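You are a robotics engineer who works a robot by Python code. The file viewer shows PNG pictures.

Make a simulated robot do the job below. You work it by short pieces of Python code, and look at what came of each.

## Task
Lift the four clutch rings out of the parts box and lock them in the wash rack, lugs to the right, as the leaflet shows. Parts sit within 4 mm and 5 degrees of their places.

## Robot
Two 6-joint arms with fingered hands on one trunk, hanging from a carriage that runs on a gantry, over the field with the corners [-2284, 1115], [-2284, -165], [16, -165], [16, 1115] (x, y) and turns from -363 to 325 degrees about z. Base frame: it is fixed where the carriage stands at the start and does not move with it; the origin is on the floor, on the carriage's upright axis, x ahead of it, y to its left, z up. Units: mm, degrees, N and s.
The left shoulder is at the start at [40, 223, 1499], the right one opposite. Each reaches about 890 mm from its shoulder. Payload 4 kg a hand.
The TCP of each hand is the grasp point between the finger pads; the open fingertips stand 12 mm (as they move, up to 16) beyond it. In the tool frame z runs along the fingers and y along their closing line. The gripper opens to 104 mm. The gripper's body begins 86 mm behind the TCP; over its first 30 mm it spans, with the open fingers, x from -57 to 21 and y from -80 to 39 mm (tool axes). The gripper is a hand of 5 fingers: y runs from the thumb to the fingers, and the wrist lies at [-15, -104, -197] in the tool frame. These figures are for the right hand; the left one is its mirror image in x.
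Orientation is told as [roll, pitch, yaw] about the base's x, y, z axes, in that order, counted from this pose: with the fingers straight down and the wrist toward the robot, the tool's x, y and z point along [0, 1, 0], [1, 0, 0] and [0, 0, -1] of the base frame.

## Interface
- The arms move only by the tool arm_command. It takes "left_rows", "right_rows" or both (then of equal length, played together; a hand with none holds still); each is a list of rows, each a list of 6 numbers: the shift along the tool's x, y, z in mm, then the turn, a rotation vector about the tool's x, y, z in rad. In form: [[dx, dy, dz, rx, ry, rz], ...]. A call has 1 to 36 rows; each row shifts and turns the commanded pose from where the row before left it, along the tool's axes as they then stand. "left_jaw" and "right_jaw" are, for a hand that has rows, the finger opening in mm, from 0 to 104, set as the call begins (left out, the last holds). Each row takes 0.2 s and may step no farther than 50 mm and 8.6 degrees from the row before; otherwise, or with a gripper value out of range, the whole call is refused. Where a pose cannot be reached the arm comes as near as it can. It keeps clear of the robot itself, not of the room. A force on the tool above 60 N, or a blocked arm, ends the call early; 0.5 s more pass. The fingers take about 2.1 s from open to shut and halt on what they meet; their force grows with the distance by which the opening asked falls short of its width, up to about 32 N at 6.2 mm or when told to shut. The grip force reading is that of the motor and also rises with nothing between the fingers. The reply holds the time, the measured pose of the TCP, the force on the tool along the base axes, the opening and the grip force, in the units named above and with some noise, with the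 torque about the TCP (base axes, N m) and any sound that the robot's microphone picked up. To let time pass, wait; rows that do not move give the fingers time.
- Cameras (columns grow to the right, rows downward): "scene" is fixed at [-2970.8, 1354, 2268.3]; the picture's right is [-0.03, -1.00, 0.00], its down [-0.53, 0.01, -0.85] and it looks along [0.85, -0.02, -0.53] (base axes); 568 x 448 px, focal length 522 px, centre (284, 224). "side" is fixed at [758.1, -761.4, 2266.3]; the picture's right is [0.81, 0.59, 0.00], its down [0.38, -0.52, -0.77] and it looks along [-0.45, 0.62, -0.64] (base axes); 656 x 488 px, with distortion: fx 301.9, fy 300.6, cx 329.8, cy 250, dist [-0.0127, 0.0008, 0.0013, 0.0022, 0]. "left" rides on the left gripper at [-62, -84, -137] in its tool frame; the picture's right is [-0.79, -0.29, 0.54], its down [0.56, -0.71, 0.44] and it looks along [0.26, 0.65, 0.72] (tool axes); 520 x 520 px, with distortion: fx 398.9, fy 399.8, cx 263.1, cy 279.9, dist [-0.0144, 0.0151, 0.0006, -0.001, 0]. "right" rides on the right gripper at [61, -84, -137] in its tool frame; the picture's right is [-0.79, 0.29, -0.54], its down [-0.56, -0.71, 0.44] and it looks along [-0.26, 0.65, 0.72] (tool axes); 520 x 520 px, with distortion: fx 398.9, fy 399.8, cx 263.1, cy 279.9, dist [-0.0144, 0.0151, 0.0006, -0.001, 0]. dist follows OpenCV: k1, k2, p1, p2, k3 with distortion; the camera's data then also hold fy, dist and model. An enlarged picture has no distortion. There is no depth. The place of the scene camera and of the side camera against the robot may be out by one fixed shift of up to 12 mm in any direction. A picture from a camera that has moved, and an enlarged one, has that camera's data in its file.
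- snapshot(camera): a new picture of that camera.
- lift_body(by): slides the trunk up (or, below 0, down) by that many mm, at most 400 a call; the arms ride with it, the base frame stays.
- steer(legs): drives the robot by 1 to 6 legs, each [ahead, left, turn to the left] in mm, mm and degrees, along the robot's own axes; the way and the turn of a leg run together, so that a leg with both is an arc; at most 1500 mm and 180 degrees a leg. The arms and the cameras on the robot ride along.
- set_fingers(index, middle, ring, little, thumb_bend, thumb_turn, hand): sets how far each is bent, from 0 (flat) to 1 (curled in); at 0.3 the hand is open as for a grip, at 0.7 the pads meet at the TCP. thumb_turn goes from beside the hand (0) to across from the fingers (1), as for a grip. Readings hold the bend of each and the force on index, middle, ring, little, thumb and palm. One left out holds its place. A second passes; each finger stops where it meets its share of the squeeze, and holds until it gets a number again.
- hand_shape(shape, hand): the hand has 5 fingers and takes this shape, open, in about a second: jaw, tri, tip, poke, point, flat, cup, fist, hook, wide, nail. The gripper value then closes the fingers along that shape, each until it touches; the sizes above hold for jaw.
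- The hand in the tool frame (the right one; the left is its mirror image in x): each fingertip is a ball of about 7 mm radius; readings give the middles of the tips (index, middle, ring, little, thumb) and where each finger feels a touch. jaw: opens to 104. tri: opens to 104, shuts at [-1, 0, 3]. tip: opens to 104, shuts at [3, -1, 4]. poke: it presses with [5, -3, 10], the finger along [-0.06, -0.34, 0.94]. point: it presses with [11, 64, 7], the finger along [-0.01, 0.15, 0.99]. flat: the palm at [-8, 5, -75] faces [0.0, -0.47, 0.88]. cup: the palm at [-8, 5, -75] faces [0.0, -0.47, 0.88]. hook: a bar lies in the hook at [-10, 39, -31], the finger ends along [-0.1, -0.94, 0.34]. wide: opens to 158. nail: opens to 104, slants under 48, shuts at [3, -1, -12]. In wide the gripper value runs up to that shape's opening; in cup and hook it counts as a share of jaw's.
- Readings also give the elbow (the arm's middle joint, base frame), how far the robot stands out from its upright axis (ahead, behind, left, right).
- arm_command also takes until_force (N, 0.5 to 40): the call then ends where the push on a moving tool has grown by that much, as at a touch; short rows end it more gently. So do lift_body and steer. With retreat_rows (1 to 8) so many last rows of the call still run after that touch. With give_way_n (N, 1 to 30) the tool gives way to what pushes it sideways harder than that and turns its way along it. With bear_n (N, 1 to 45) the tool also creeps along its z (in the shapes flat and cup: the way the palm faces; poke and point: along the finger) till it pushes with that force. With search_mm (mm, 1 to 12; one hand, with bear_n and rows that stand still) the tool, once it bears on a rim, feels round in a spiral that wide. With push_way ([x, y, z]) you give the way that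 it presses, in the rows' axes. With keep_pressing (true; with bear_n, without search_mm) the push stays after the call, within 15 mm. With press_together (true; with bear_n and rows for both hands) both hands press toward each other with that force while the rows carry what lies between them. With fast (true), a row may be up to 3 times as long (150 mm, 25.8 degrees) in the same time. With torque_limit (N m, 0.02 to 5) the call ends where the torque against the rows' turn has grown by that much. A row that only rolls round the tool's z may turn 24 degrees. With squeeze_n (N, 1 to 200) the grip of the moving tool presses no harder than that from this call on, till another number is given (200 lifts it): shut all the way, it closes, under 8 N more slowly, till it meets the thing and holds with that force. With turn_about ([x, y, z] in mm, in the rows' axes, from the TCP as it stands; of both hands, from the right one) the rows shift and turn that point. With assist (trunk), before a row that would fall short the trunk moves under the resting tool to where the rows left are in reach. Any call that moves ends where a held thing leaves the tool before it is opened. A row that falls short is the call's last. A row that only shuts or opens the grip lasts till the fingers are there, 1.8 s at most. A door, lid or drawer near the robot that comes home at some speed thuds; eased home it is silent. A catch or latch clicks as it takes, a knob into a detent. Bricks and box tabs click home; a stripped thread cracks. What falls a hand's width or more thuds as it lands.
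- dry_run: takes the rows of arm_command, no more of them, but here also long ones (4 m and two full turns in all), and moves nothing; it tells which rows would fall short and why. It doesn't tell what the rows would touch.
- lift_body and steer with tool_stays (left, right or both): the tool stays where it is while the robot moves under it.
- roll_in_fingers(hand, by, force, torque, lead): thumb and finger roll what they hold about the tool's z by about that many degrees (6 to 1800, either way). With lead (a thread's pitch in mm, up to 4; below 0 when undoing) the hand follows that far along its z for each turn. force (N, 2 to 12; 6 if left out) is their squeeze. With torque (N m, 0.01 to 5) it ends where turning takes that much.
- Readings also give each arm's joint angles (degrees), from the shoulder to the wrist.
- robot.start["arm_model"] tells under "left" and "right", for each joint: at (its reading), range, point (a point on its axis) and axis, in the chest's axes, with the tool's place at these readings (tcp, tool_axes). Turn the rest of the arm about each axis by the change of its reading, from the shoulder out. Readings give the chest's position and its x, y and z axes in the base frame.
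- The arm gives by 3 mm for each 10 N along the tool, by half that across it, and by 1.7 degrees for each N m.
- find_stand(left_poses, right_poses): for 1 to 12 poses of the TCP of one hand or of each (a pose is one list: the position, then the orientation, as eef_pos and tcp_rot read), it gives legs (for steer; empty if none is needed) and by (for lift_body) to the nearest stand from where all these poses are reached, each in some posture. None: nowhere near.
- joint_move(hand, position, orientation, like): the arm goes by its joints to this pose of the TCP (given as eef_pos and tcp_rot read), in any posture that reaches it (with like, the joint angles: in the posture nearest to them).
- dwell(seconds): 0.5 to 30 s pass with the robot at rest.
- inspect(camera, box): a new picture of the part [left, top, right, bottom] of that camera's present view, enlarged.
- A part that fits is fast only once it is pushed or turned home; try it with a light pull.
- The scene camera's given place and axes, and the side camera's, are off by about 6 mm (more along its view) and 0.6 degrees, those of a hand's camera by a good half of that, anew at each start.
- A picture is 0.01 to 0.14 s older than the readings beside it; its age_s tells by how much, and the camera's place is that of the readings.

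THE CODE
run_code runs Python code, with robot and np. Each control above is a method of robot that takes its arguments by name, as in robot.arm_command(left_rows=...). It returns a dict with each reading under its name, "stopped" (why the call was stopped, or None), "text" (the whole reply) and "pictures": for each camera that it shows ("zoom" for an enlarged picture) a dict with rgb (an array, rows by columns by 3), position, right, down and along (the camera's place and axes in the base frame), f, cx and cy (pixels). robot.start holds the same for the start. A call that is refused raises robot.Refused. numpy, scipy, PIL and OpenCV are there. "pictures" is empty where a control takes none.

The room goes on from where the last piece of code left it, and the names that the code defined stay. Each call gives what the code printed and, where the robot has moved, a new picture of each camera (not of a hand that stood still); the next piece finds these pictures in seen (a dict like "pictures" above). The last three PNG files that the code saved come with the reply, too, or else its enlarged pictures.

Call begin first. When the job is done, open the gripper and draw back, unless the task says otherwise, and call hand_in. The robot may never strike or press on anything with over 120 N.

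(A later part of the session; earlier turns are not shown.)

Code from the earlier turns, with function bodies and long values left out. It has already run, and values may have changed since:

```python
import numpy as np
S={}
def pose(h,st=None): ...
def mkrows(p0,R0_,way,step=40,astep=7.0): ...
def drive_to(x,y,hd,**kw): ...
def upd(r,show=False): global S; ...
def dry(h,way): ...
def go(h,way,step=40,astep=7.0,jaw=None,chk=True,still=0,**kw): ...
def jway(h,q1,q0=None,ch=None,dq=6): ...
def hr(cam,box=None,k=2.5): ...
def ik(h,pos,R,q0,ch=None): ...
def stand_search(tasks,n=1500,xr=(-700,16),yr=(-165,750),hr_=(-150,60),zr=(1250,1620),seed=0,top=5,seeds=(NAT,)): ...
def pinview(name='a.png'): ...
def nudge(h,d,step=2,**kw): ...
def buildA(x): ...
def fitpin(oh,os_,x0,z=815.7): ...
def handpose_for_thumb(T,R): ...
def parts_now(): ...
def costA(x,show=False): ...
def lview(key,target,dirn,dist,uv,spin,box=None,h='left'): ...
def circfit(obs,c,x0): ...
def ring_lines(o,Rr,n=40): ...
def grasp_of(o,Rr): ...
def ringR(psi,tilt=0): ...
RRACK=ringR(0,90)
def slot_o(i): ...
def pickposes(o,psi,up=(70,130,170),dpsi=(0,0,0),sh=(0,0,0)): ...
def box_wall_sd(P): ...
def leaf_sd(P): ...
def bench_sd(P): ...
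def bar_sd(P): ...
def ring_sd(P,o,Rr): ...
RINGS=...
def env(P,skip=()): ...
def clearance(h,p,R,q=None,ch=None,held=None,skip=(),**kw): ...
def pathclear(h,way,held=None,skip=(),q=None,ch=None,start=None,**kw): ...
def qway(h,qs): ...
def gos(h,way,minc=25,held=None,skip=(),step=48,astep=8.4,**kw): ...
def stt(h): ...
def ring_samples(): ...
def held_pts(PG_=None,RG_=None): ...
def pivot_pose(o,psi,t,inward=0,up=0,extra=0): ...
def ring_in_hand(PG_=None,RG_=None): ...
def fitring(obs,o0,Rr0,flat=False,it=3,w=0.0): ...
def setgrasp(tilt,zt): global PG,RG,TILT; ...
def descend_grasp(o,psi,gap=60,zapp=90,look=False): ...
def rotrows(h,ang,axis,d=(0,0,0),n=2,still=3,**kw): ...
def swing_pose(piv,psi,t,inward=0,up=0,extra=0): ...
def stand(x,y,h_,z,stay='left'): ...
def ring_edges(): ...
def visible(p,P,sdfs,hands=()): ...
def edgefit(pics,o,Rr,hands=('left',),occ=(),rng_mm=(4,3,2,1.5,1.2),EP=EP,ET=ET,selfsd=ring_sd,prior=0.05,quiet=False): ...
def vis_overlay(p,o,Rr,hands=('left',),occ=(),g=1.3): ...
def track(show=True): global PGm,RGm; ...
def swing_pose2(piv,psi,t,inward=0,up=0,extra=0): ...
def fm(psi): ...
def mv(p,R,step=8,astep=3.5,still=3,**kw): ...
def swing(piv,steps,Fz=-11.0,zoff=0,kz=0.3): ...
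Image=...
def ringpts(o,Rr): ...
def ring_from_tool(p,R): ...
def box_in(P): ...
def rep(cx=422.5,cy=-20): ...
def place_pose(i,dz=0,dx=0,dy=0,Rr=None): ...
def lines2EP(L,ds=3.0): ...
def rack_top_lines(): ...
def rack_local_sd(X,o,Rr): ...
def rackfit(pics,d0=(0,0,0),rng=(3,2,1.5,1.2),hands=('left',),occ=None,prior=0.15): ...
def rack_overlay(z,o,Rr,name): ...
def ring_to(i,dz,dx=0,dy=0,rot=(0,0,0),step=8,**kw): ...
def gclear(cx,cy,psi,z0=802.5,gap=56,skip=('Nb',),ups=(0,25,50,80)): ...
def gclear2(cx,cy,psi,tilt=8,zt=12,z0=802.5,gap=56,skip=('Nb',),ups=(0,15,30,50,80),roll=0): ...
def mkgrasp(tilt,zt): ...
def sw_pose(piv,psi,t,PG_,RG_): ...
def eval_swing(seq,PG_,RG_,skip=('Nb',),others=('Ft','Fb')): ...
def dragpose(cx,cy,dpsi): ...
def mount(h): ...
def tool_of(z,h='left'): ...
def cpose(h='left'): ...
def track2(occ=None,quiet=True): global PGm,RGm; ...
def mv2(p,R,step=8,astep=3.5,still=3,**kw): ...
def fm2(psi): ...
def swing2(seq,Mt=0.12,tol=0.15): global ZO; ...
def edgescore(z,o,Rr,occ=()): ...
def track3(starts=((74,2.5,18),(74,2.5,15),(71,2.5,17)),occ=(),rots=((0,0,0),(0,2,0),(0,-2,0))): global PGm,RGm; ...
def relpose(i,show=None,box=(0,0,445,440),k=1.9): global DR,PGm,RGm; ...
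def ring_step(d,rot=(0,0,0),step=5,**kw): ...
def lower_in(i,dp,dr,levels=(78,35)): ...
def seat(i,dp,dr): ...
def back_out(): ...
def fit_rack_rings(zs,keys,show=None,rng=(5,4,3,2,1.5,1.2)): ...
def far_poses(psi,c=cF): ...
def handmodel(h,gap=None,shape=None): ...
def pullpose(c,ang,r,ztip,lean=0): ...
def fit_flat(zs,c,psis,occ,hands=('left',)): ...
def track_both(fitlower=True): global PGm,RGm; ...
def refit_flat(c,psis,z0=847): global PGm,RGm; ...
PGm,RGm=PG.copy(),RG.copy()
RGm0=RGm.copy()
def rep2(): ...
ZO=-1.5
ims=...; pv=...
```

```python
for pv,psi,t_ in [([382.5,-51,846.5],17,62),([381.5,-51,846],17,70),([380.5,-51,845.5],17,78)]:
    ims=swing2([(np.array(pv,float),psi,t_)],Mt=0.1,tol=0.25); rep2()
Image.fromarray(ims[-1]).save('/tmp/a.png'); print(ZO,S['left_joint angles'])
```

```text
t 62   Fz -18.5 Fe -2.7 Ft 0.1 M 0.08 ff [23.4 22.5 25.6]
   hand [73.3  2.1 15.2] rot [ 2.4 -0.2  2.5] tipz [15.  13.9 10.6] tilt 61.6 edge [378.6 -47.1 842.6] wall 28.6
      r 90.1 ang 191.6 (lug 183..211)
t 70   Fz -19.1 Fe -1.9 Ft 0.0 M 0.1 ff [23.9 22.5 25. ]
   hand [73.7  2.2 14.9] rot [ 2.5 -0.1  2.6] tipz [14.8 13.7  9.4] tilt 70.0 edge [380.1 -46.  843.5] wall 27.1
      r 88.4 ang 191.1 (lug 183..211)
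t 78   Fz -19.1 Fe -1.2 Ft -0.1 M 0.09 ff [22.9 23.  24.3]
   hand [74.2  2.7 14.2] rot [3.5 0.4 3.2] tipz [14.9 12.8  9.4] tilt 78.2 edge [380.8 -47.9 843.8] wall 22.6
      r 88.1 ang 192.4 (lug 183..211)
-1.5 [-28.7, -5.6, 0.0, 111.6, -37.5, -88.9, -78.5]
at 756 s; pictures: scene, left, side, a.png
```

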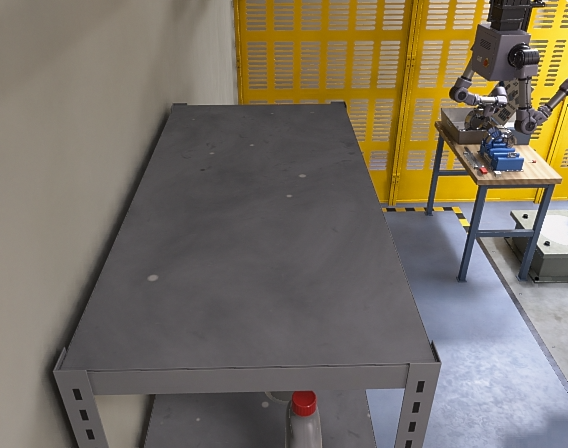

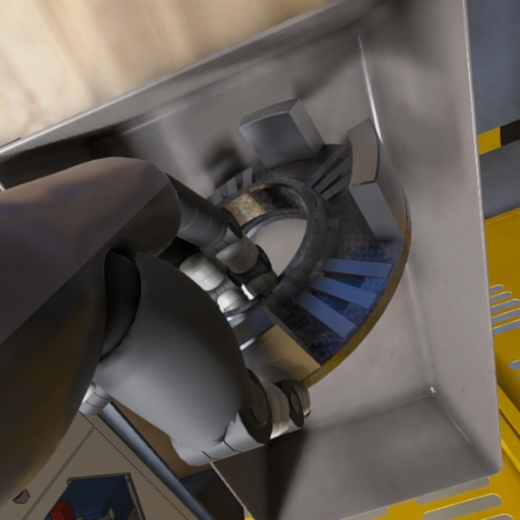

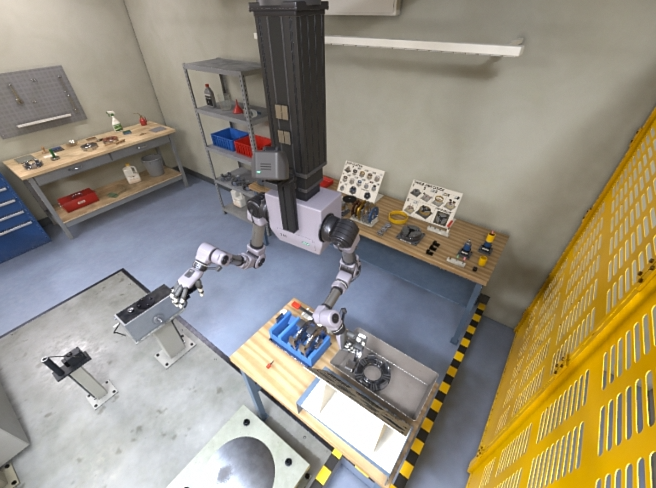

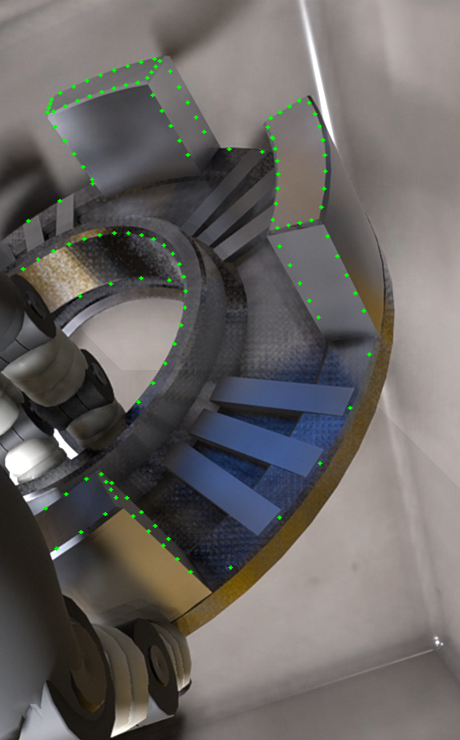

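```python
RINGS.pop('Ft'); way=[]
for pv,psi,t_ in [([381,-50,862],17,78),([415,-40,880],17,82),([455,-30,910],17,87),([490,-20,965],17,90)]:
    Rr=ringR(psi,t_); way.append((np.array(pv)+Rr@(PGm+[88.2,0,0]),Rr@RGm0))
q=np.array(S['left_joint angles'])
for p,R in way: q,e=ik('left',p,R,q); print(q.round(0),round(e,1))
pc=pathclear('left',way); d_=dry('left',way); print(pc,d_); assert pc[0][0]>10 and pc[1]>4 and d_ is None
upd(robot.arm_command(left_rows=mkrows(*cpose(),way,9,2)+[[0.]*6]*3)); print(S['stopped']); fm2(17)
im=track2(); Image.fromarray(im).save('/tmp/a.png'); print(S['left_joint angles'])
```

```text
[-29.  -6.   0. 115. -38. -91. -81.] 0.0
[-30.  -3.   0. 116. -39. -94. -80.] 0.0
[-30.   2.   0. 119. -40. -97. -80.] 0.0
[ -31.   10.    0.  127.  -37. -106.  -82.] 0.1
((88.3, 'box', [10.0, 46.0, -36.0], [399.0, -42.0, 1024.0]), 5.9, 0.2) None
None
   Fz -19.4 Fe -0.0 Ft -0.3 M 0.0 ff [23.6 22.2 24. ]
   hand [74.9  3.4 13.8] rot [2.6 0.8 4.6] tipz [13.7 12.5  9.8] tilt 90.9 edge [490.1 -13.5 966. ] wall 91.2
[-31.3, 9.3, 0.0, 127.1, -37.0, -105.8, -82.0]
at 761 s; pictures: scene, left, side, a.png
```

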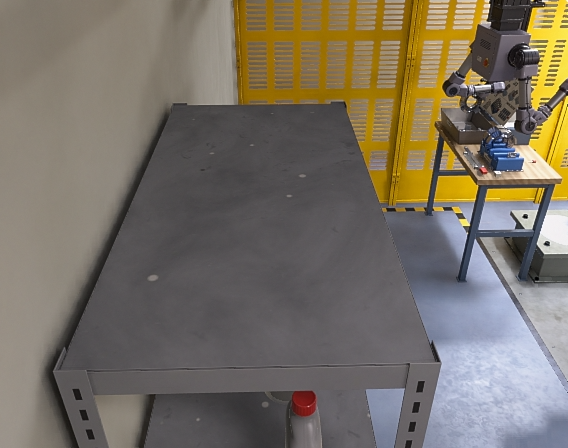

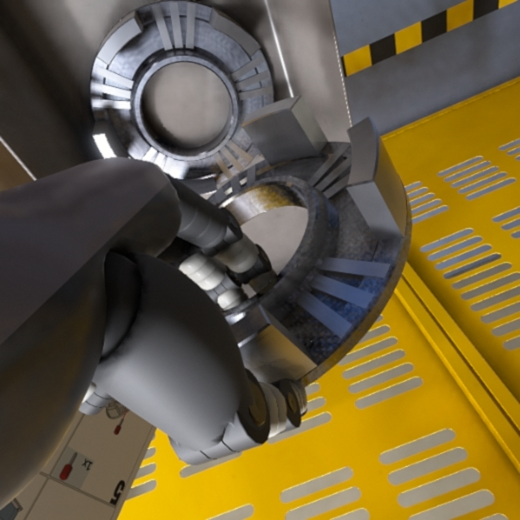

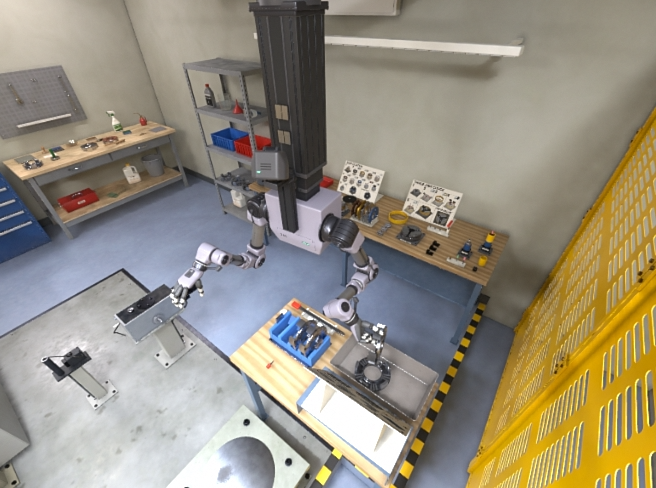

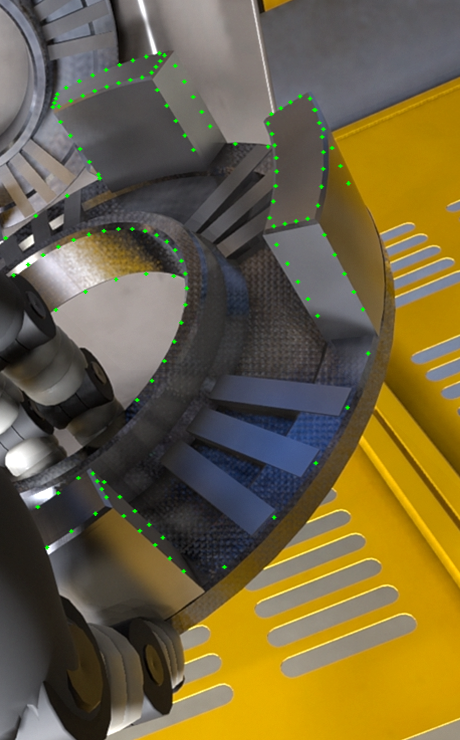

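```python
stand(-624,204,-101,1592,stay=None); print(S['stopped'],pose('left')[0])
upd(robot.dwell(seconds=0.5)); fm(0); im=track2(occ=[])
DR=np.array([2.7,1.2,0.8]); p,R=place_pose(2,125); p=p+DR
pc=pathclear('left',[(p,R)],held=held_pts(PGm,RGm)); print(pc,dry('left',[(p,R)])); assert pc[0][0]>12 and pc[1]>3
upd(robot.arm_command(left_rows=mkrows(*cpose(),[(p,R)],14,2)+[[0.]*6]*3)); fm(0)
dp,dr=relpose(2,'/tmp/a.png')
p,R=place_pose(2,-6); print(clearance('left',p+DR,R),clearance('left',p+DR+[0,0,-4],R,gap=58))
```

```text
base [-624.4, 200.3, -100.8] [-624.2, 200.5, 1593.1]
None [-188.5  -34.7 1198.4]
   Fz -19.8 Fe 0.2 Ft 0.3 M -0.07 ff [23.4 22.  24. ]
   hand [75.2  3.7 14. ] rot [3.  0.5 4.9] tipz [13.7 12.4 10.6] tilt 90.7 edge [-173.1  -33.3 1035.7] wall 121.6
((30.0, 'R1', [-59.0, 137.0, 36.0], [26.0, -101.0, 1107.0]), 9.8, 0.0) None
   Fz -20.0 Fe 0.4 Ft 0.1 M -0.08 ff [22.3 22.8 23.7]
edgefit n 127 inlier 0.86
edgefit n 379 inlier 0.96
DR [2.5 1.2 0.2] rackrot [-0.2  0.1 -0.3] | ring mid off [ -1.8   0.3 125.2] rot [1.9 0.5 0.1] | PGm [75.7  4.4 14.5]
(24.7, 'R1', [-0.0, -27.0, 3.0]) (25.2, 'R1', [-0.0, -37.0, 3.0])
at 772 s; pictures: scene, right, left, side, a.png
```

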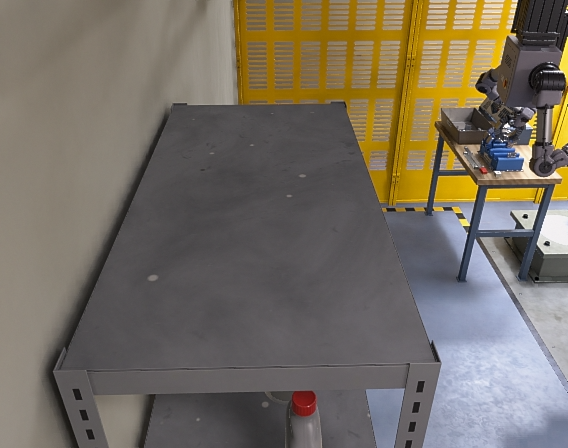

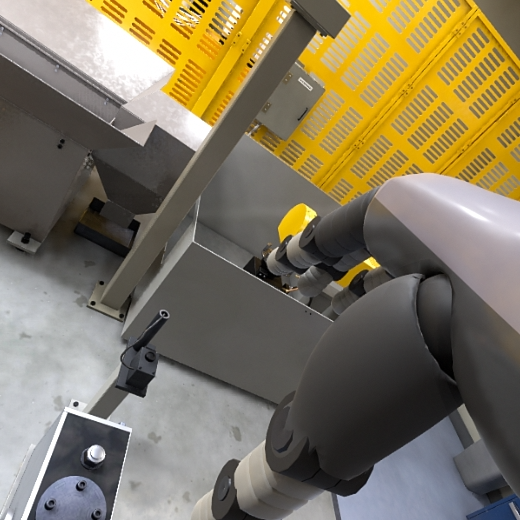

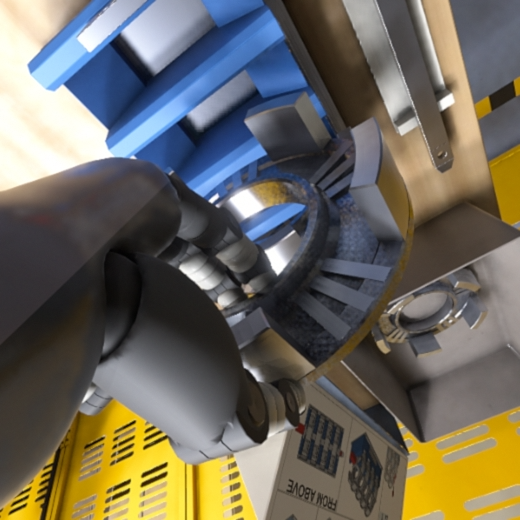

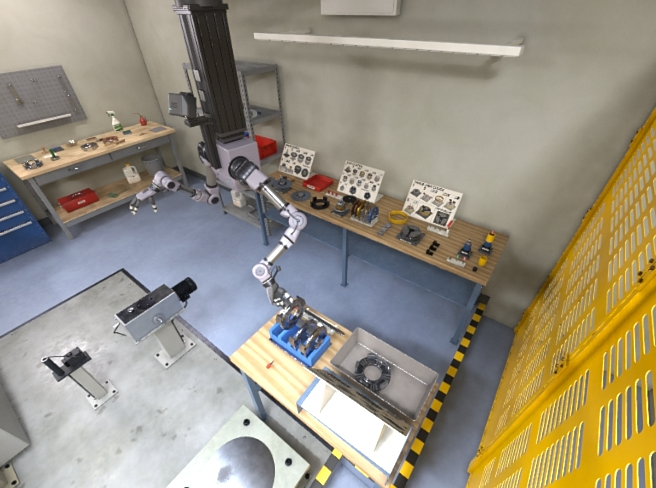

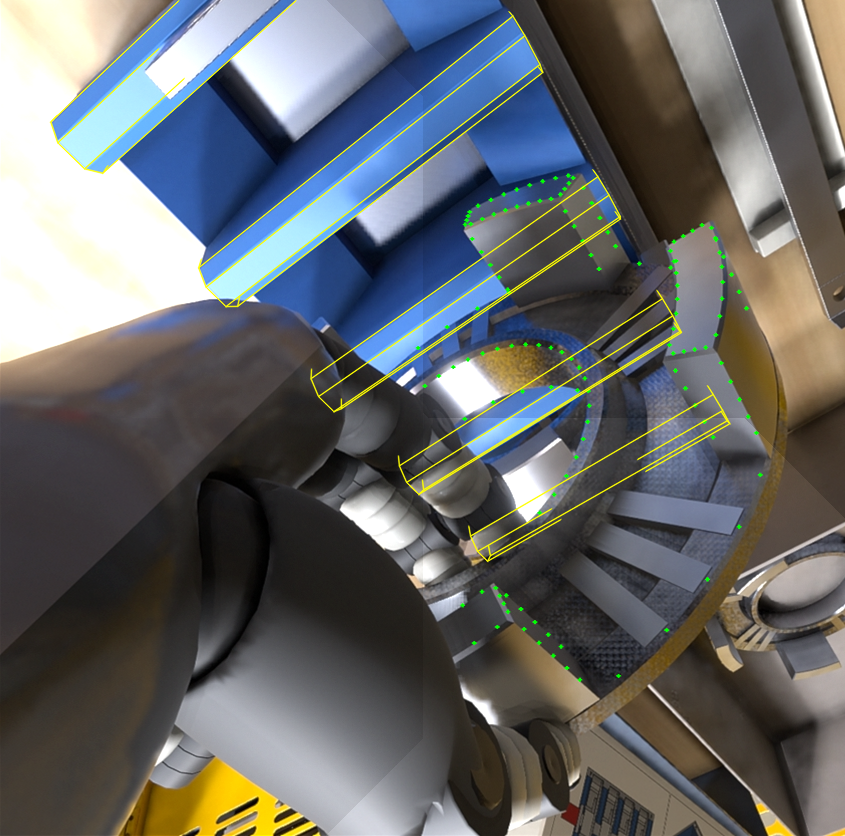

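```python
dp,dr=lower_in(2,dp,dr,levels=(80,35))
```

```text
stopped False F [ -0.1  -0.  -19.8] M [0.07, 0.0, -0.04] ff [22.7 22.1 23.6] moved [  3.7   1.3 -44. ]
edgefit n 126 inlier 0.76
edgefit n 353 inlier 0.9
DR [3.1 0.8 0.5] rackrot [-0.  -0.1 -0.2] | ring mid off [ 1.9  0.2 81. ] rot [ 0.2  0.5 -0.2] | PGm [75.6  4.7 14.3]
stopped False F [ -0.2   0.5 -19.7] M [0.04, 0.02, -0.05] ff [23.2 21.3 23.5] moved [ -3.5   1.8 -46.8]
edgefit n 125 inlier 0.71
edgefit n 266 inlier 0.92
DR [ 2.5  1.8 -0.3] rackrot [ 0.3 -0.4  0. ] | ring mid off [-0.1  1.  35. ] rot [-0.2  0.2 -0.2] | PGm [75.7  4.9 14.3]
at 778 s; pictures: scene, left, side, a.png
```

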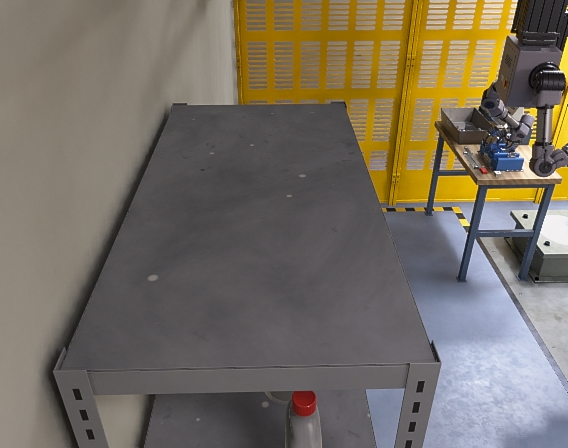

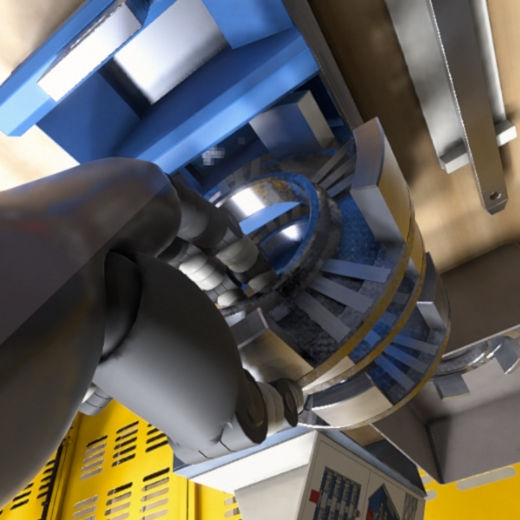

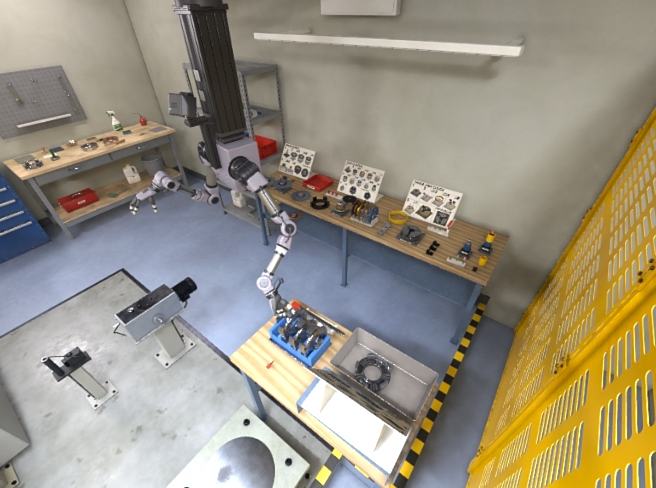

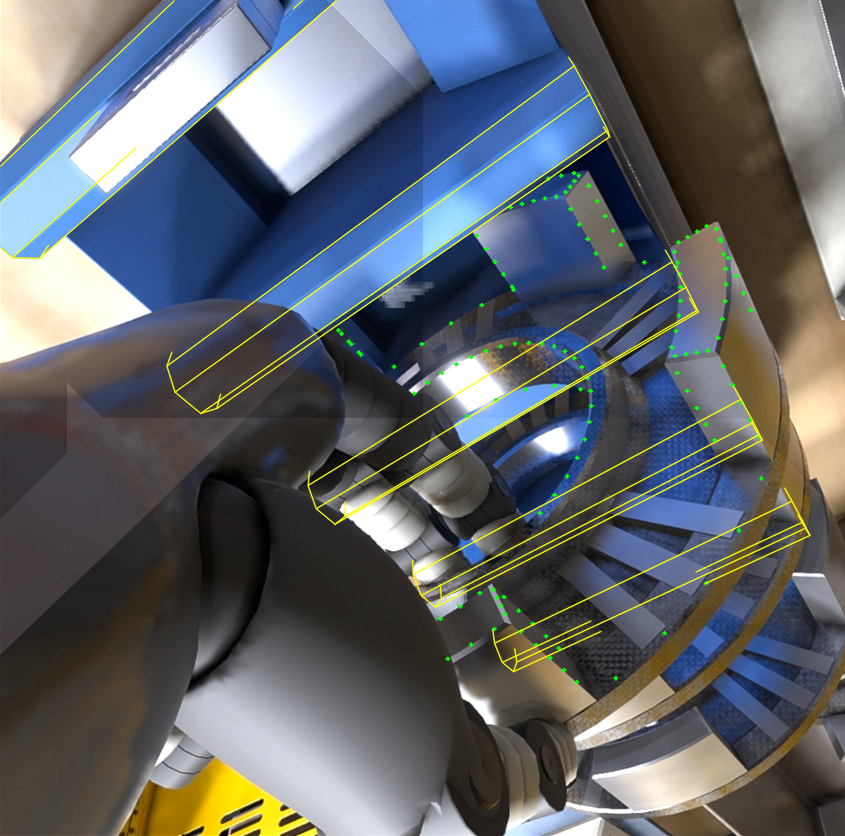

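```python
dp,dr=seat(2,dp,dr)
assert abs(dp[2])<3.5
upd(robot.arm_command(left_rows=[[0.]*6]*6,left_jaw=58)); print(S['left_mean force'],S['left_finger forces'])
RINGS['R2']=(slot_o(2)+[1.5,1,1],RRACK.copy())
p,R=pose('left'); way=[(p+[0,0,-4],R),(p+[-50,0,-1],R),(p+[-70,0,30],R)]
print(pathclear('left',way,skip=('R2',)),pathclear('left',way))
```

```text
stopped False F [ -0.2  -0.  -19.4] M [0.17, 0.04, 0.07] ff [23.4 21.4 23.5] moved [  1.3  -0.8 -25.1]
STOPPED stopped in row 8 (left hand): the force on the tool changed by as much as was asked; the commanded pose now lies on the row's line, as far along as the tool got
  >> stopped in row 8 (left hand): the force on the tool changed by as much as was asked; the commanded pose now lies on the row's line, as far along as the tool got
stopped True F [  0.7   1.5 -17.5] M [0.15, 0.05, 0.03] ff [22.5 21.6 25.1] moved [-1.8  0.2 -7.3]
stopped False F [ -1.    1.2 -10.3] M [0.13, 0.1, -0.08] ff [19.8 19.3 27.9] moved [ 1.5  0.8 -0.4]
stopped False F [-1.6  2.4 -4.6] M [0.18, 0.04, 0.04] ff [18.7 17.7 29.7] moved [ 0.4 -0.4 -2.2]
stopped False F [-1.6  1.2 -0.5] M [0.08, -0.01, 0.01] ff [16.5 16.  31.7] moved [ 0.9 -1.3 -1.2]
edgefit n 105 inlier 0.66
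edgefit n 187 inlier 0.7
DR [2.1 0.1 3.1] rackrot [-2.6  1.3 -0.8] | ring mid off [ 0.8  0.7 -0.9] rot [ 3.  -0.6 -0.1] | PGm [72.2  4.6 14.7]
[-0.88, -0.43, -1.99] [0.0, 0.9, 2.1, 0.0, 0.0, 0.1]
((11.3, 'rack', [10.0, 47.0, -48.0], [-25.0, -99.0, 980.0]), 35.9, 0.1) ((-0.5, 'R2', [26.0, -3.0, -40.0], [25.0, -99.0, 977.0]), 35.9, 0.1)
at 789 s; pictures: scene, left, side, a.png
```

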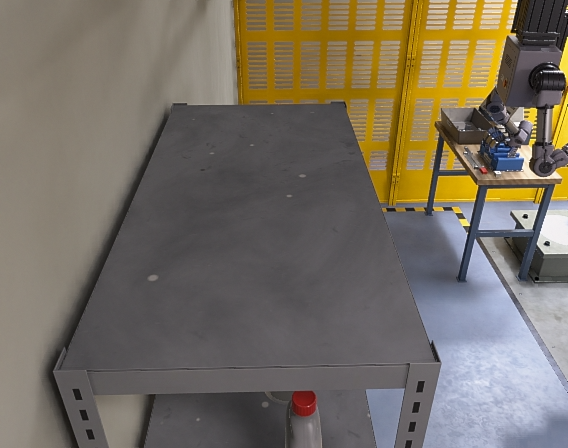

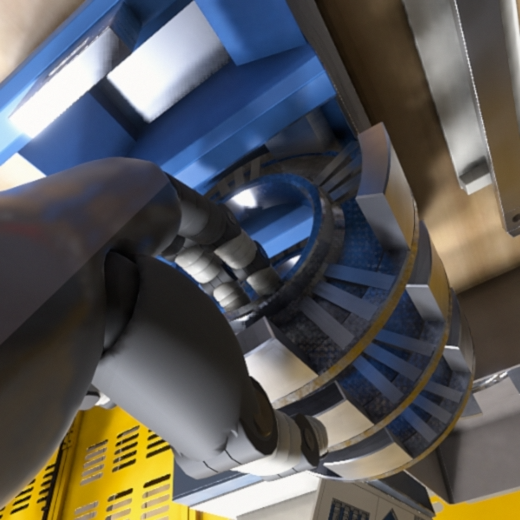

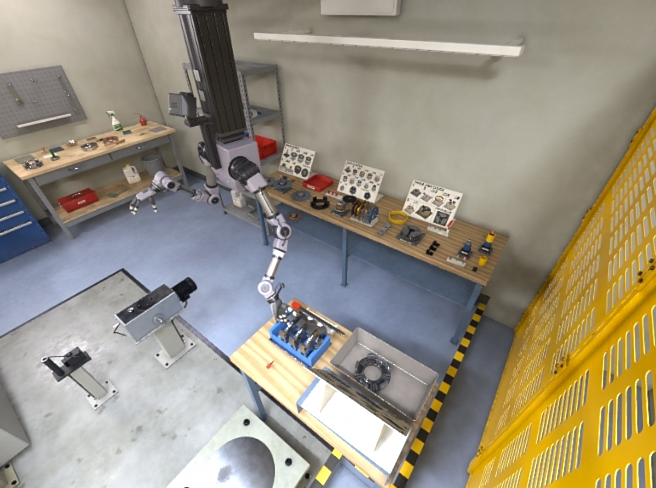

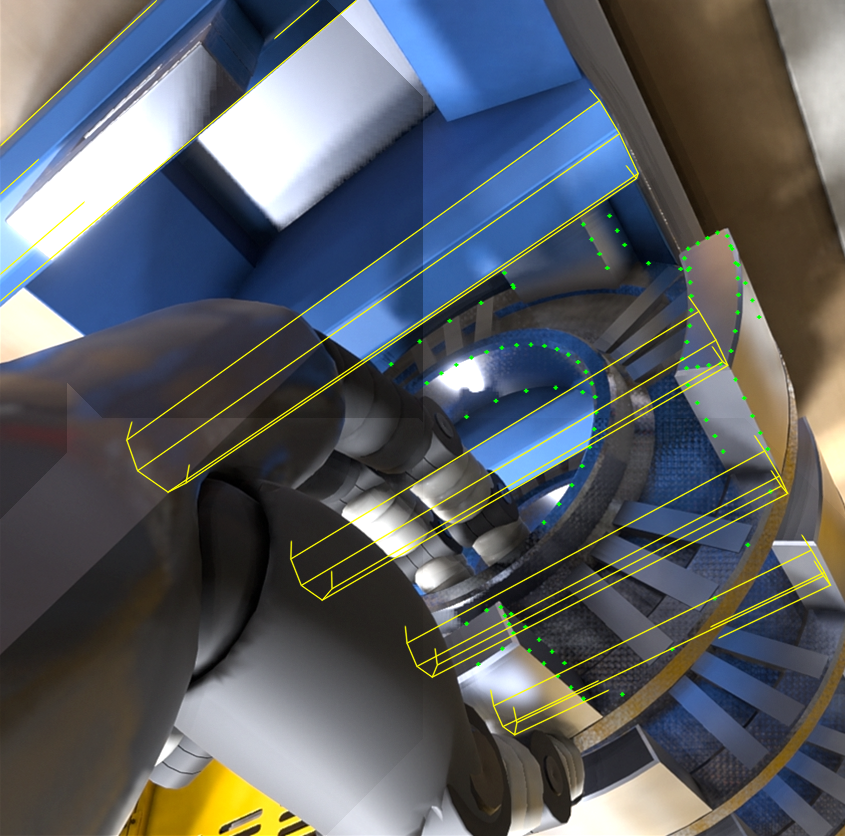

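```python
p,R=pose('left'); go('left',[(p+[-3,0,-3.5],R)],step=2,chk=False,still=2); print(S['left_finger forces'],S['left_mean force'])
way=[(p+[-50,0,0],R),(p+[-72,0,32],R)]
go('left',way,step=8,until_force=4,still=1); print(S['stopped']); assert not S['stopped']
p,R=pose('left'); gos('left',(p+[0,0,130],R),minc=10,step=25,still=1)
print(S['left_joint angles'])
# plan the last ring
PGa,RGa=mkgrasp(14,12)
for tilt in (8,12,15,18):
    PG_,RG_=mkgrasp(tilt,13); PG_=PG_+[4,0,0]; p_=slot_o(3)+[2.5,1,1]+RRACK@PG_; R_=RRACK@RG_
    print(tilt,'place: held',clearance('left',p_,R_,gap=36,shape='tri',skip=('R2',)),'open',clearance('left',p_+[0,0,-1],R_,gap=54,shape='tri',skip=('R2',)),'out',min(clearance('left',p_+[-d,0,0],R_,gap=54,shape='tri',skip=('R2',))[0] for d in (10,20,30,40,50)))
    c=handmodel('left',gap=38,shape='tri'); P=c[:,:3]@RG_.T+PG_-[4,0,0]; d=ring_sd(P,np.zeros(3),np.eye(3))-c[:,3]; print('    vs own ring',[(c[i,:3].round().tolist(),d[i].round(1)) for i in np.argsort(d)[:6]])
```

```text
!! off by 6.1
[0.0, 0.0, 0.4, 0.0, 0.0, 0.0] [-0.02, -0.28, -0.14]
None
clear ((33.2, 'R2', [10.0, 36.0, 4.0], [-46.0, -100.0, 1031.0]), 26.0, 0.0)
[-33.6, 40.8, 0.0, 108.0, -7.6, -89.0, -52.9]
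8 place: held (6.5, 'rack', [10.0, 45.0, -36.0]) open (0.3, 'rack', [10.0, 51.0, -37.0]) out 1.6
    vs own ring [([-0.0, -27.0, 3.0], np.float64(-3.9)), ([-8.0, 26.0, 4.0], np.float64(-3.5)), ([10.0, 26.0, 4.0], np.float64(-3.5)), ([-8.0, 27.0, 1.0], np.float64(-2.6)), ([10.0, 27.0, 1.0], np.float64(-2.6)), ([-8.0, 29.0, -2.0], np.float64(-1.7))]
12 place: held (9.5, 'rack', [10.0, 45.0, -36.0]) open (3.4, 'rack', [10.0, 51.0, -37.0]) out 5.0
    vs own ring [([-0.0, -27.0, 3.0], np.float64(-4.4)), ([-8.0, 26.0, 4.0], np.float64(-3.5)), ([10.0, 26.0, 4.0], np.float64(-3.5)), ([-8.0, 27.0, 1.0], np.float64(-2.9)), ([10.0, 27.0, 1.0], np.float64(-2.8)), ([-8.0, 29.0, -2.0], np.float64(-2.1))]
15 place: held (11.8, 'rack', [10.0, 45.0, -36.0]) open (5.9, 'rack', [10.0, 51.0, -37.0]) out 7.4
    vs own ring [([-0.0, -27.0, 3.0], np.float64(-4.9)), ([-8.0, 26.0, 4.0], np.float64(-3.7)), ([10.0, 26.0, 4.0], np.float64(-3.7)), ([-8.0, 27.0, 1.0], np.float64(-3.1)), ([10.0, 27.0, 1.0], np.float64(-3.1)), ([-8.0, 29.0, -2.0], np.float64(-2.2))]
18 place: held (14.3, 'rack', [10.0, 45.0, -36.0]) open (8.5, 'rack', [10.0, 51.0, -37.0]) out 9.6
    vs own ring [([-0.0, -27.0, 3.0], np.float64(-5.4)), ([-8.0, 26.0, 4.0], np.float64(-3.8)), ([10.0, 26.0, 4.0], np.float64(-3.8)), ([-8.0, 27.0, 1.0], np.float64(-3.4)), ([10.0, 27.0, 1.0], np.float64(-3.4)), ([-0.0, -29.0, -1.0], np.float64(-2.1))]
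at 797 s; pictures: scene, left, side
```

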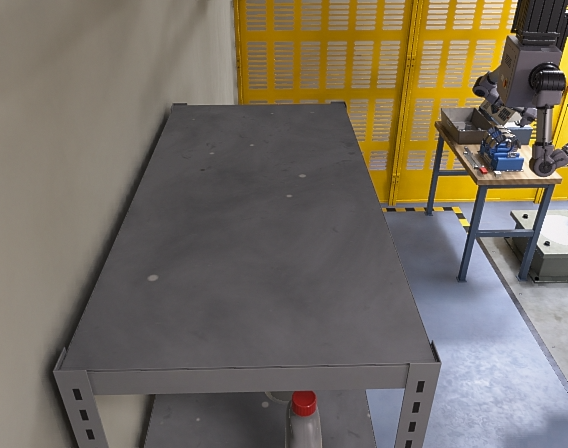

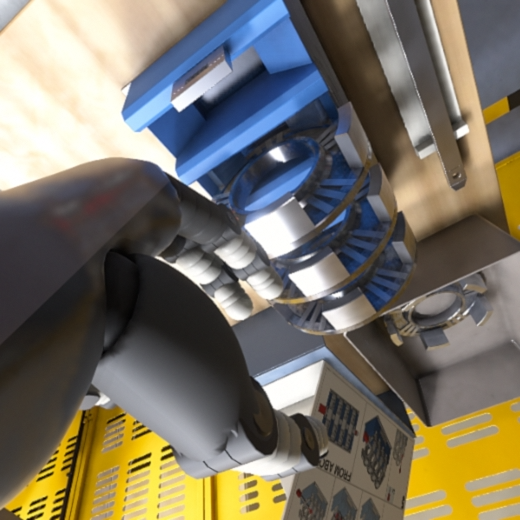

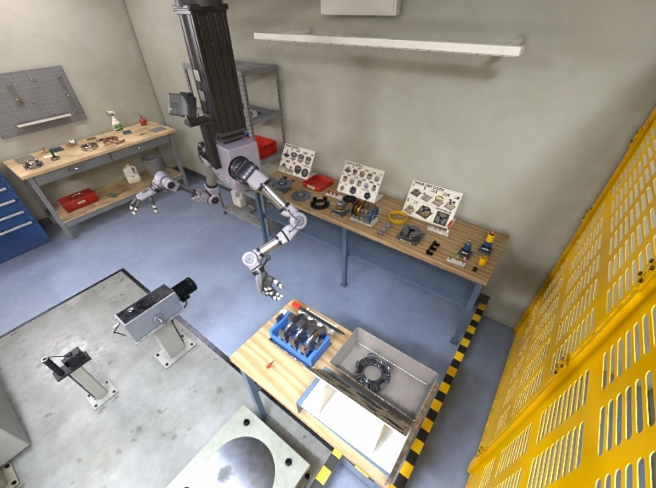

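```python
cB=np.array([466.7,-29.2,803.7]); RINGS['Fb']=(cB,ringR(-19.2)); PGb,RGb=mkgrasp(8,14.5)
pv0=cB-ringR(-19.2)[:,0]*88.2; print(pv0)
seqB=[(pv0+[dx,dy,dz],psi,t) for dx,dy,dz,psi,t in [(0,0,0,-19.2,0),(0,0,0,-19.2,10),(0,0,0,-17,18),(2,-1,0,-14,26),(5,-2,0,-10,35),(9,-3,0,-6,44),(14,-4,0,-3,53),(19,-5,0,0,63),(24,-5,0,2,73),(27,-5,0,3,81),(45,-5,15,4,87),(70,-5,50,5,90),(100,-5,160,5,90)]]
eval_swing(seqB,PGb,RGb,skip=('Fb',),others=())
ps=[sw_pose(*s_,PGb,RGb)[:2] for s_ in seqB]
res=stand_search([('left',[ps[0],(ps[0][0]+[0,0,90],ps[0][1]),ps[0],ps[2],ps[4],ps[6],ps[8],ps[9],ps[10],ps[11],ps[-1]])],n=900,xr=(-150,16),yr=(-165,350),hr_=(-135,-65),zr=(1350,1600),seeds=(np.array([0,45,0,50,90,-80,-150]),),top=3)
for m,s_,qs in res: print(round(m,1),s_.round(0),[q.round(0).astype(int).tolist() for q in qs[0]])
```

```text
[383.41  -0.19 803.7 ]
[383.  -0. 804.] -19.2 0 tcp [529. -50. 818.] ring-wall 28 ring-rings 999 hand (29.3, 'box', [44.0, -55.0, -107.0])
[383.  -0. 804.] -19.2 10 tcp [525. -48. 845.] ring-wall 30 ring-rings 999 hand (50.8, 'box', [44.0, -36.0, -98.0])
[383.  -0. 804.] -17 18 tcp [520. -41. 865.] ring-wall 27 ring-rings 999 hand (65.6, 'box', [43.0, -3.0, -48.0])
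[385.  -1. 804.] -14 26 tcp [514. -32. 884.] ring-wall 23 ring-rings 999 hand (76.7, 'box', [43.0, -3.0, -48.0])
[388.  -2. 804.] -10 35 tcp [505. -22. 904.] ring-wall 18 ring-rings 999 hand (89.2, 'box', [45.0, 18.0, -48.0])
[392.  -3. 804.] -6 44 tcp [493. -13. 921.] ring-wall 14 ring-rings 999 hand (86.5, 'box', [-10.0, 40.0, -36.0])
[397.  -4. 804.] -3 53 tcp [479.  -7. 936.] ring-wall 12 ring-rings 999 hand (84.9, 'box', [-10.0, 40.0, -36.0])
[402.  -5. 804.] 0 63 tcp [459.  -4. 948.] ring-wall 11 ring-rings 999 hand (83.4, 'box', [29.0, 33.0, -79.0])
[407.  -5. 804.] 2 73 tcp [439.  -3. 955.] ring-wall 11 ring-rings 999 hand (61.7, 'box', [29.0, 33.0, -79.0])
[410.  -5. 804.] 3 81 tcp [420.  -4. 958.] ring-wall 11 ring-rings 999 hand (42.5, 'box', [29.0, 33.0, -79.0])
[428.  -5. 819.] 4 87 tcp [422.  -5. 973.] ring-wall 13 ring-rings 999 hand (49.7, 'box', [29.0, 33.0, -79.0])
[453.  -5. 854.] 5 90 tcp [ 439.   -5. 1008.] ring-wall 18 ring-rings 999 hand (83.9, 'box', [-8.0, 20.0, -92.0])
[483.  -5. 964.] 5 90 tcp [ 469.   -5. 1118.] ring-wall 83 ring-rings 999 hand (186.6, 'box', [-10.0, 40.0, -36.0])
6.0 [ -22.  126.  -83. 1443.] [[21, 36, 0, 27, 58, -101, -157], [-3, 50, 0, 70, 86, -106, -132], [21, 36, 0, 28, 59, -101, -157], [-18, 50, 0, 88, 75, -84, -121], [-41, 62, 0, 113, 60, -62, -90], [-43, 45, 0, 125, 25, -77, -73], [-34, 8, 0, 122, -22, -88, -90], [-33, -2, 0, 118, -38, -83, -91], [-32, -5, 0, 116, -46, -82, -89], [-31, -2, 0, 120, -47, -87, -91], [-28, 10, 0, 138, -38, -108, -101]]
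5.8 [  -1.   16.  -80. 1493.] [[7, 35, 0, 34, 62, -95, -161], [-16, 49, 0, 75, 86, -97, -138], [8, 35, 0, 34, 62, -95, -161], [-29, 46, 0, 89, 71, -75, -128], [-50, 52, 0, 111, 50, -56, -97], [-53, 35, 0, 121, 13, -65, -81], [-48, 4, 0, 118, -27, -69, -85], [-47, -4, 0, 112, -43, -65, -82], [-47, -6, 0, 111, -52, -65, -78], [-47, -4, 0, 116, -52, -70, -79], [-51, 4, 0, 138, -42, -86, -89]]
4.8 [ -18.  129.  -84. 1437.] [[13, 38, 0, 39, 65, -102, -151], [-6, 53, 0, 73, 90, -103, -130], [13, 38, 0, 39, 65, -102, -151], [-21, 53, 0, 90, 78, -81, -119], [-46, 67, 0, 115, 61, -56, -85], [-46, 48, 0, 127, 25, -76, -69], [-35, 8, 0, 124, -21, -89, -89], [-33, -3, 0, 119, -38, -84, -91], [-33, -5, 0, 117, -46, -83, -89], [-32, -2, 0, 121, -47, -88, -91], [-28, 10, 0, 139, -39, -110, -100]]
at 797 s; pictures: none, as the robot has not moved
```

```python
def mkseqB(pv0,ps0): return [(pv0+[dx,dy,dz],ps0+dps,t) for dx,dy,dz,dps,t in [(0,0,0,0,0),(0,0,0,0,4),(1,0,0,0,10),(4,-1,0,1,18),(10,-3,0,3,26),(18,-6,0,6,34),(28,-9,0,9,43),(39,-12,0,12,53),(50,-15,0,15,63),(60,-17,0,17,73),(66,-18,0,18,81),(85,-20,14,19,87),(105,-20,45,19,90)]]
seqB=mkseqB(pv0,-19.2); eval_swing(seqB,PGb,RGb,skip=('Fb',),others=())
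ps=[sw_pose(*s_,PGb,RGb)[:2] for s_ in seqB]
res=stand_search([('left',[ps[0],(ps[0][0]+[0,0,80],ps[0][1]),ps[0],ps[3],ps[5],ps[7],ps[9],ps[10],ps[11],ps[12]])],n=500,xr=(-80,16),yr=(0,250),hr_=(-105,-70),zr=(1380,1520),seeds=(np.array([10,40,0,40,60,-95,-150]),),top=4)
for m,s_,qs in res: print(round(m,1),s_.round(0),[q.round(0).astype(int).tolist() for q in qs[0]])
```

```text
[383.  -0. 804.] -19.2 0 tcp [529. -50. 818.] ring-wall 28 ring-rings 999 hand (29.3, 'box', [44.0, -55.0, -107.0])
[383.  -0. 804.] -19.2 4 tcp [528. -50. 829.] ring-wall 29 ring-rings 999 hand (35.6, 'box', [44.0, -55.0, -107.0])
[384.  -0. 804.] -19.2 10 tcp [526. -48. 845.] ring-wall 30 ring-rings 999 hand (50.8, 'box', [44.0, -36.0, -98.0])
[387.  -1. 804.] -18.2 18 tcp [523. -45. 865.] ring-wall 29 ring-rings 999 hand (62.2, 'box', [43.0, -3.0, -48.0])
[393.  -3. 804.] -16.2 26 tcp [521. -39. 884.] ring-wall 28 ring-rings 999 hand (70.8, 'box', [43.0, -3.0, -48.0])
[401.  -6. 804.] -13.2 34 tcp [518. -33. 902.] ring-wall 26 ring-rings 999 hand (80.7, 'box', [45.0, 18.0, -48.0])
[411.  -9. 804.] -10.2 43 tcp [513. -26. 919.] ring-wall 25 ring-rings 999 hand (88.6, 'box', [45.0, 18.0, -48.0])
[422. -12. 804.] -7.199999999999999 53 tcp [503. -21. 936.] ring-wall 24 ring-rings 999 hand (94.7, 'box', [45.0, 18.0, -48.0])
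[433. -15. 804.] -4.199999999999999 63 tcp [490. -18. 948.] ring-wall 24 ring-rings 999 hand (95.2, 'box', [-10.0, 40.0, -36.0])
[443. -17. 804.] -2.1999999999999993 73 tcp [475. -17. 955.] ring-wall 24 ring-rings 999 hand (88.8, 'box', [40.0, 20.0, -92.0])
[449. -18. 804.] -1.1999999999999993 81 tcp [459. -17. 958.] ring-wall 25 ring-rings 999 hand (69.3, 'box', [40.0, 20.0, -92.0])
[468. -20. 818.] -0.1999999999999993 87 tcp [462. -19. 972.] ring-wall 28 ring-rings 999 hand (74.5, 'box', [40.0, 20.0, -92.0])
[488. -20. 849.] -0.1999999999999993 90 tcp [ 474.  -19. 1003.] ring-wall 31 ring-rings 999 hand (100.8, 'box', [40.0, 20.0, -92.0])
15.0 [ -11.   64.  -82. 1471.] [[10, 36, 0, 36, 64, -98, -157], [-11, 49, 0, 72, 85, -100, -136], [10, 36, 0, 36, 64, -98, -157], [-25, 49, 0, 89, 74, -79, -125], [-45, 58, 0, 110, 59, -59, -98], [-50, 46, 0, 121, 22, -66, -77], [-43, 15, 0, 120, -17, -77, -86], [-41, 5, 0, 115, -33, -73, -86], [-41, 3, 0, 114, -41, -73, -84], [-41, 5, 0, 118, -42, -76, -84]]
13.3 [   4.   78.  -85. 1483.] [[6, 37, 0, 37, 67, -95, -155], [-15, 50, 0, 72, 88, -95, -135], [6, 37, 0, 37, 67, -95, -155], [-28, 48, 0, 89, 74, -75, -124], [-46, 55, 0, 109, 56, -57, -96], [-50, 42, 0, 120, 19, -67, -77], [-43, 12, 0, 118, -20, -76, -83], [-41, 3, 0, 113, -35, -73, -83], [-41, 1, 0, 111, -43, -73, -80], [-42, 3, 0, 115, -44, -76, -81]]
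13.1 [  -0.   19.  -78. 1483.] [[6, 35, 0, 41, 62, -98, -157], [-13, 47, 0, 74, 82, -100, -138], [6, 35, 0, 41, 62, -98, -157], [-26, 46, 0, 90, 70, -79, -128], [-45, 53, 0, 110, 54, -61, -103], [-51, 41, 0, 121, 18, -65, -84], [-46, 12, 0, 119, -21, -70, -88], [-45, 3, 0, 114, -37, -66, -86], [-45, 1, 0, 112, -45, -66, -83], [-46, 3, 0, 116, -46, -69, -83]]
11.7 [  -2.   56.  -79. 1444.] [[1, 38, 0, 56, 69, -102, -146], [-13, 51, 0, 80, 88, -101, -131], [1, 38, 0, 56, 69, -102, -146], [-26, 51, 0, 96, 74, -80, -121], [-47, 64, 0, 116, 59, -58, -94], [-51, 50, 0, 127, 23, -70, -75], [-42, 13, 0, 125, -19, -80, -92], [-41, 2, 0, 121, -35, -75, -93], [-41, 0, 0, 119, -43, -74, -91], [-41, 2, 0, 123, -44, -77, -91]]
at 797 s; pictures: none, as the robot has not moved
```

```python
drive_to(-624,200,-82); drive_to(-11,64,-82); print(pose('left')[0])
setgrasp(8,14.5); p0,R0_=grasp_of(cB,ringR(-19.2)); dzb=S['chest position'][2]-1471; p0=p0+[0,0,80+dzb]
q1,e=ik('left',p0,R0_,np.array([-11,49,0,72,85,-100,-136.])); print(q1,e)
way=jway('left',q1); pc=pathclear('left',way); dr_=dry('left',way); print([w[0].round().tolist() for w in way][::4],pc,dr_)
assert pc[0][0]>40 and dr_ is None
go('left',way,step=48,astep=8.4,jaw=58,chk=False); upd(robot.lift_body(by=float(1471-S['chest position'][2]))); upd(robot.dwell(seconds=0.5))
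z=hr('left',[140,60,520,460],2.2)
o,Rr=edgefit([z],*RINGS['Fb'],occ=[box_wall_sd],rng_mm=(6,4,3,2,1.5,1.2)); print(o,np.degrees(np.arctan2(Rr[1,0],Rr[0,0])),np.degrees(np.arccos(Rr[2,2])))
Image.fromarray(vis_overlay(z,o,Rr,occ=[box_wall_sd])).save('/tmp/a.png')
```

```text
base [-624.3, 197.0, -81.9] [-623.0, 199.9, 1592.2]
base [-8.0, 63.4, -82.1] [-12.6, 64.8, 1592.2]
[ 628.4  -32.9 1142.7]
[ -11.24   49.65    0.     71.05   86.1   -99.44 -136.62] 0.11178044191793841
[[633.0, -27.0, 1126.0], [631.0, -4.0, 1069.0], [605.0, 4.0, 1029.0], [563.0, -14.0, 1012.0]] ((114.1, 'box', [-8.0, 36.0, 4.0], [595.0, 2.0, 1022.0]), 15.6, 0.3) None
edgefit n 158 inlier 0.81
[466.64 -28.75 802.96] -18.37853077810769 0.07729857842637008
at 808 s; pictures: scene, right, left, side, a.png
```

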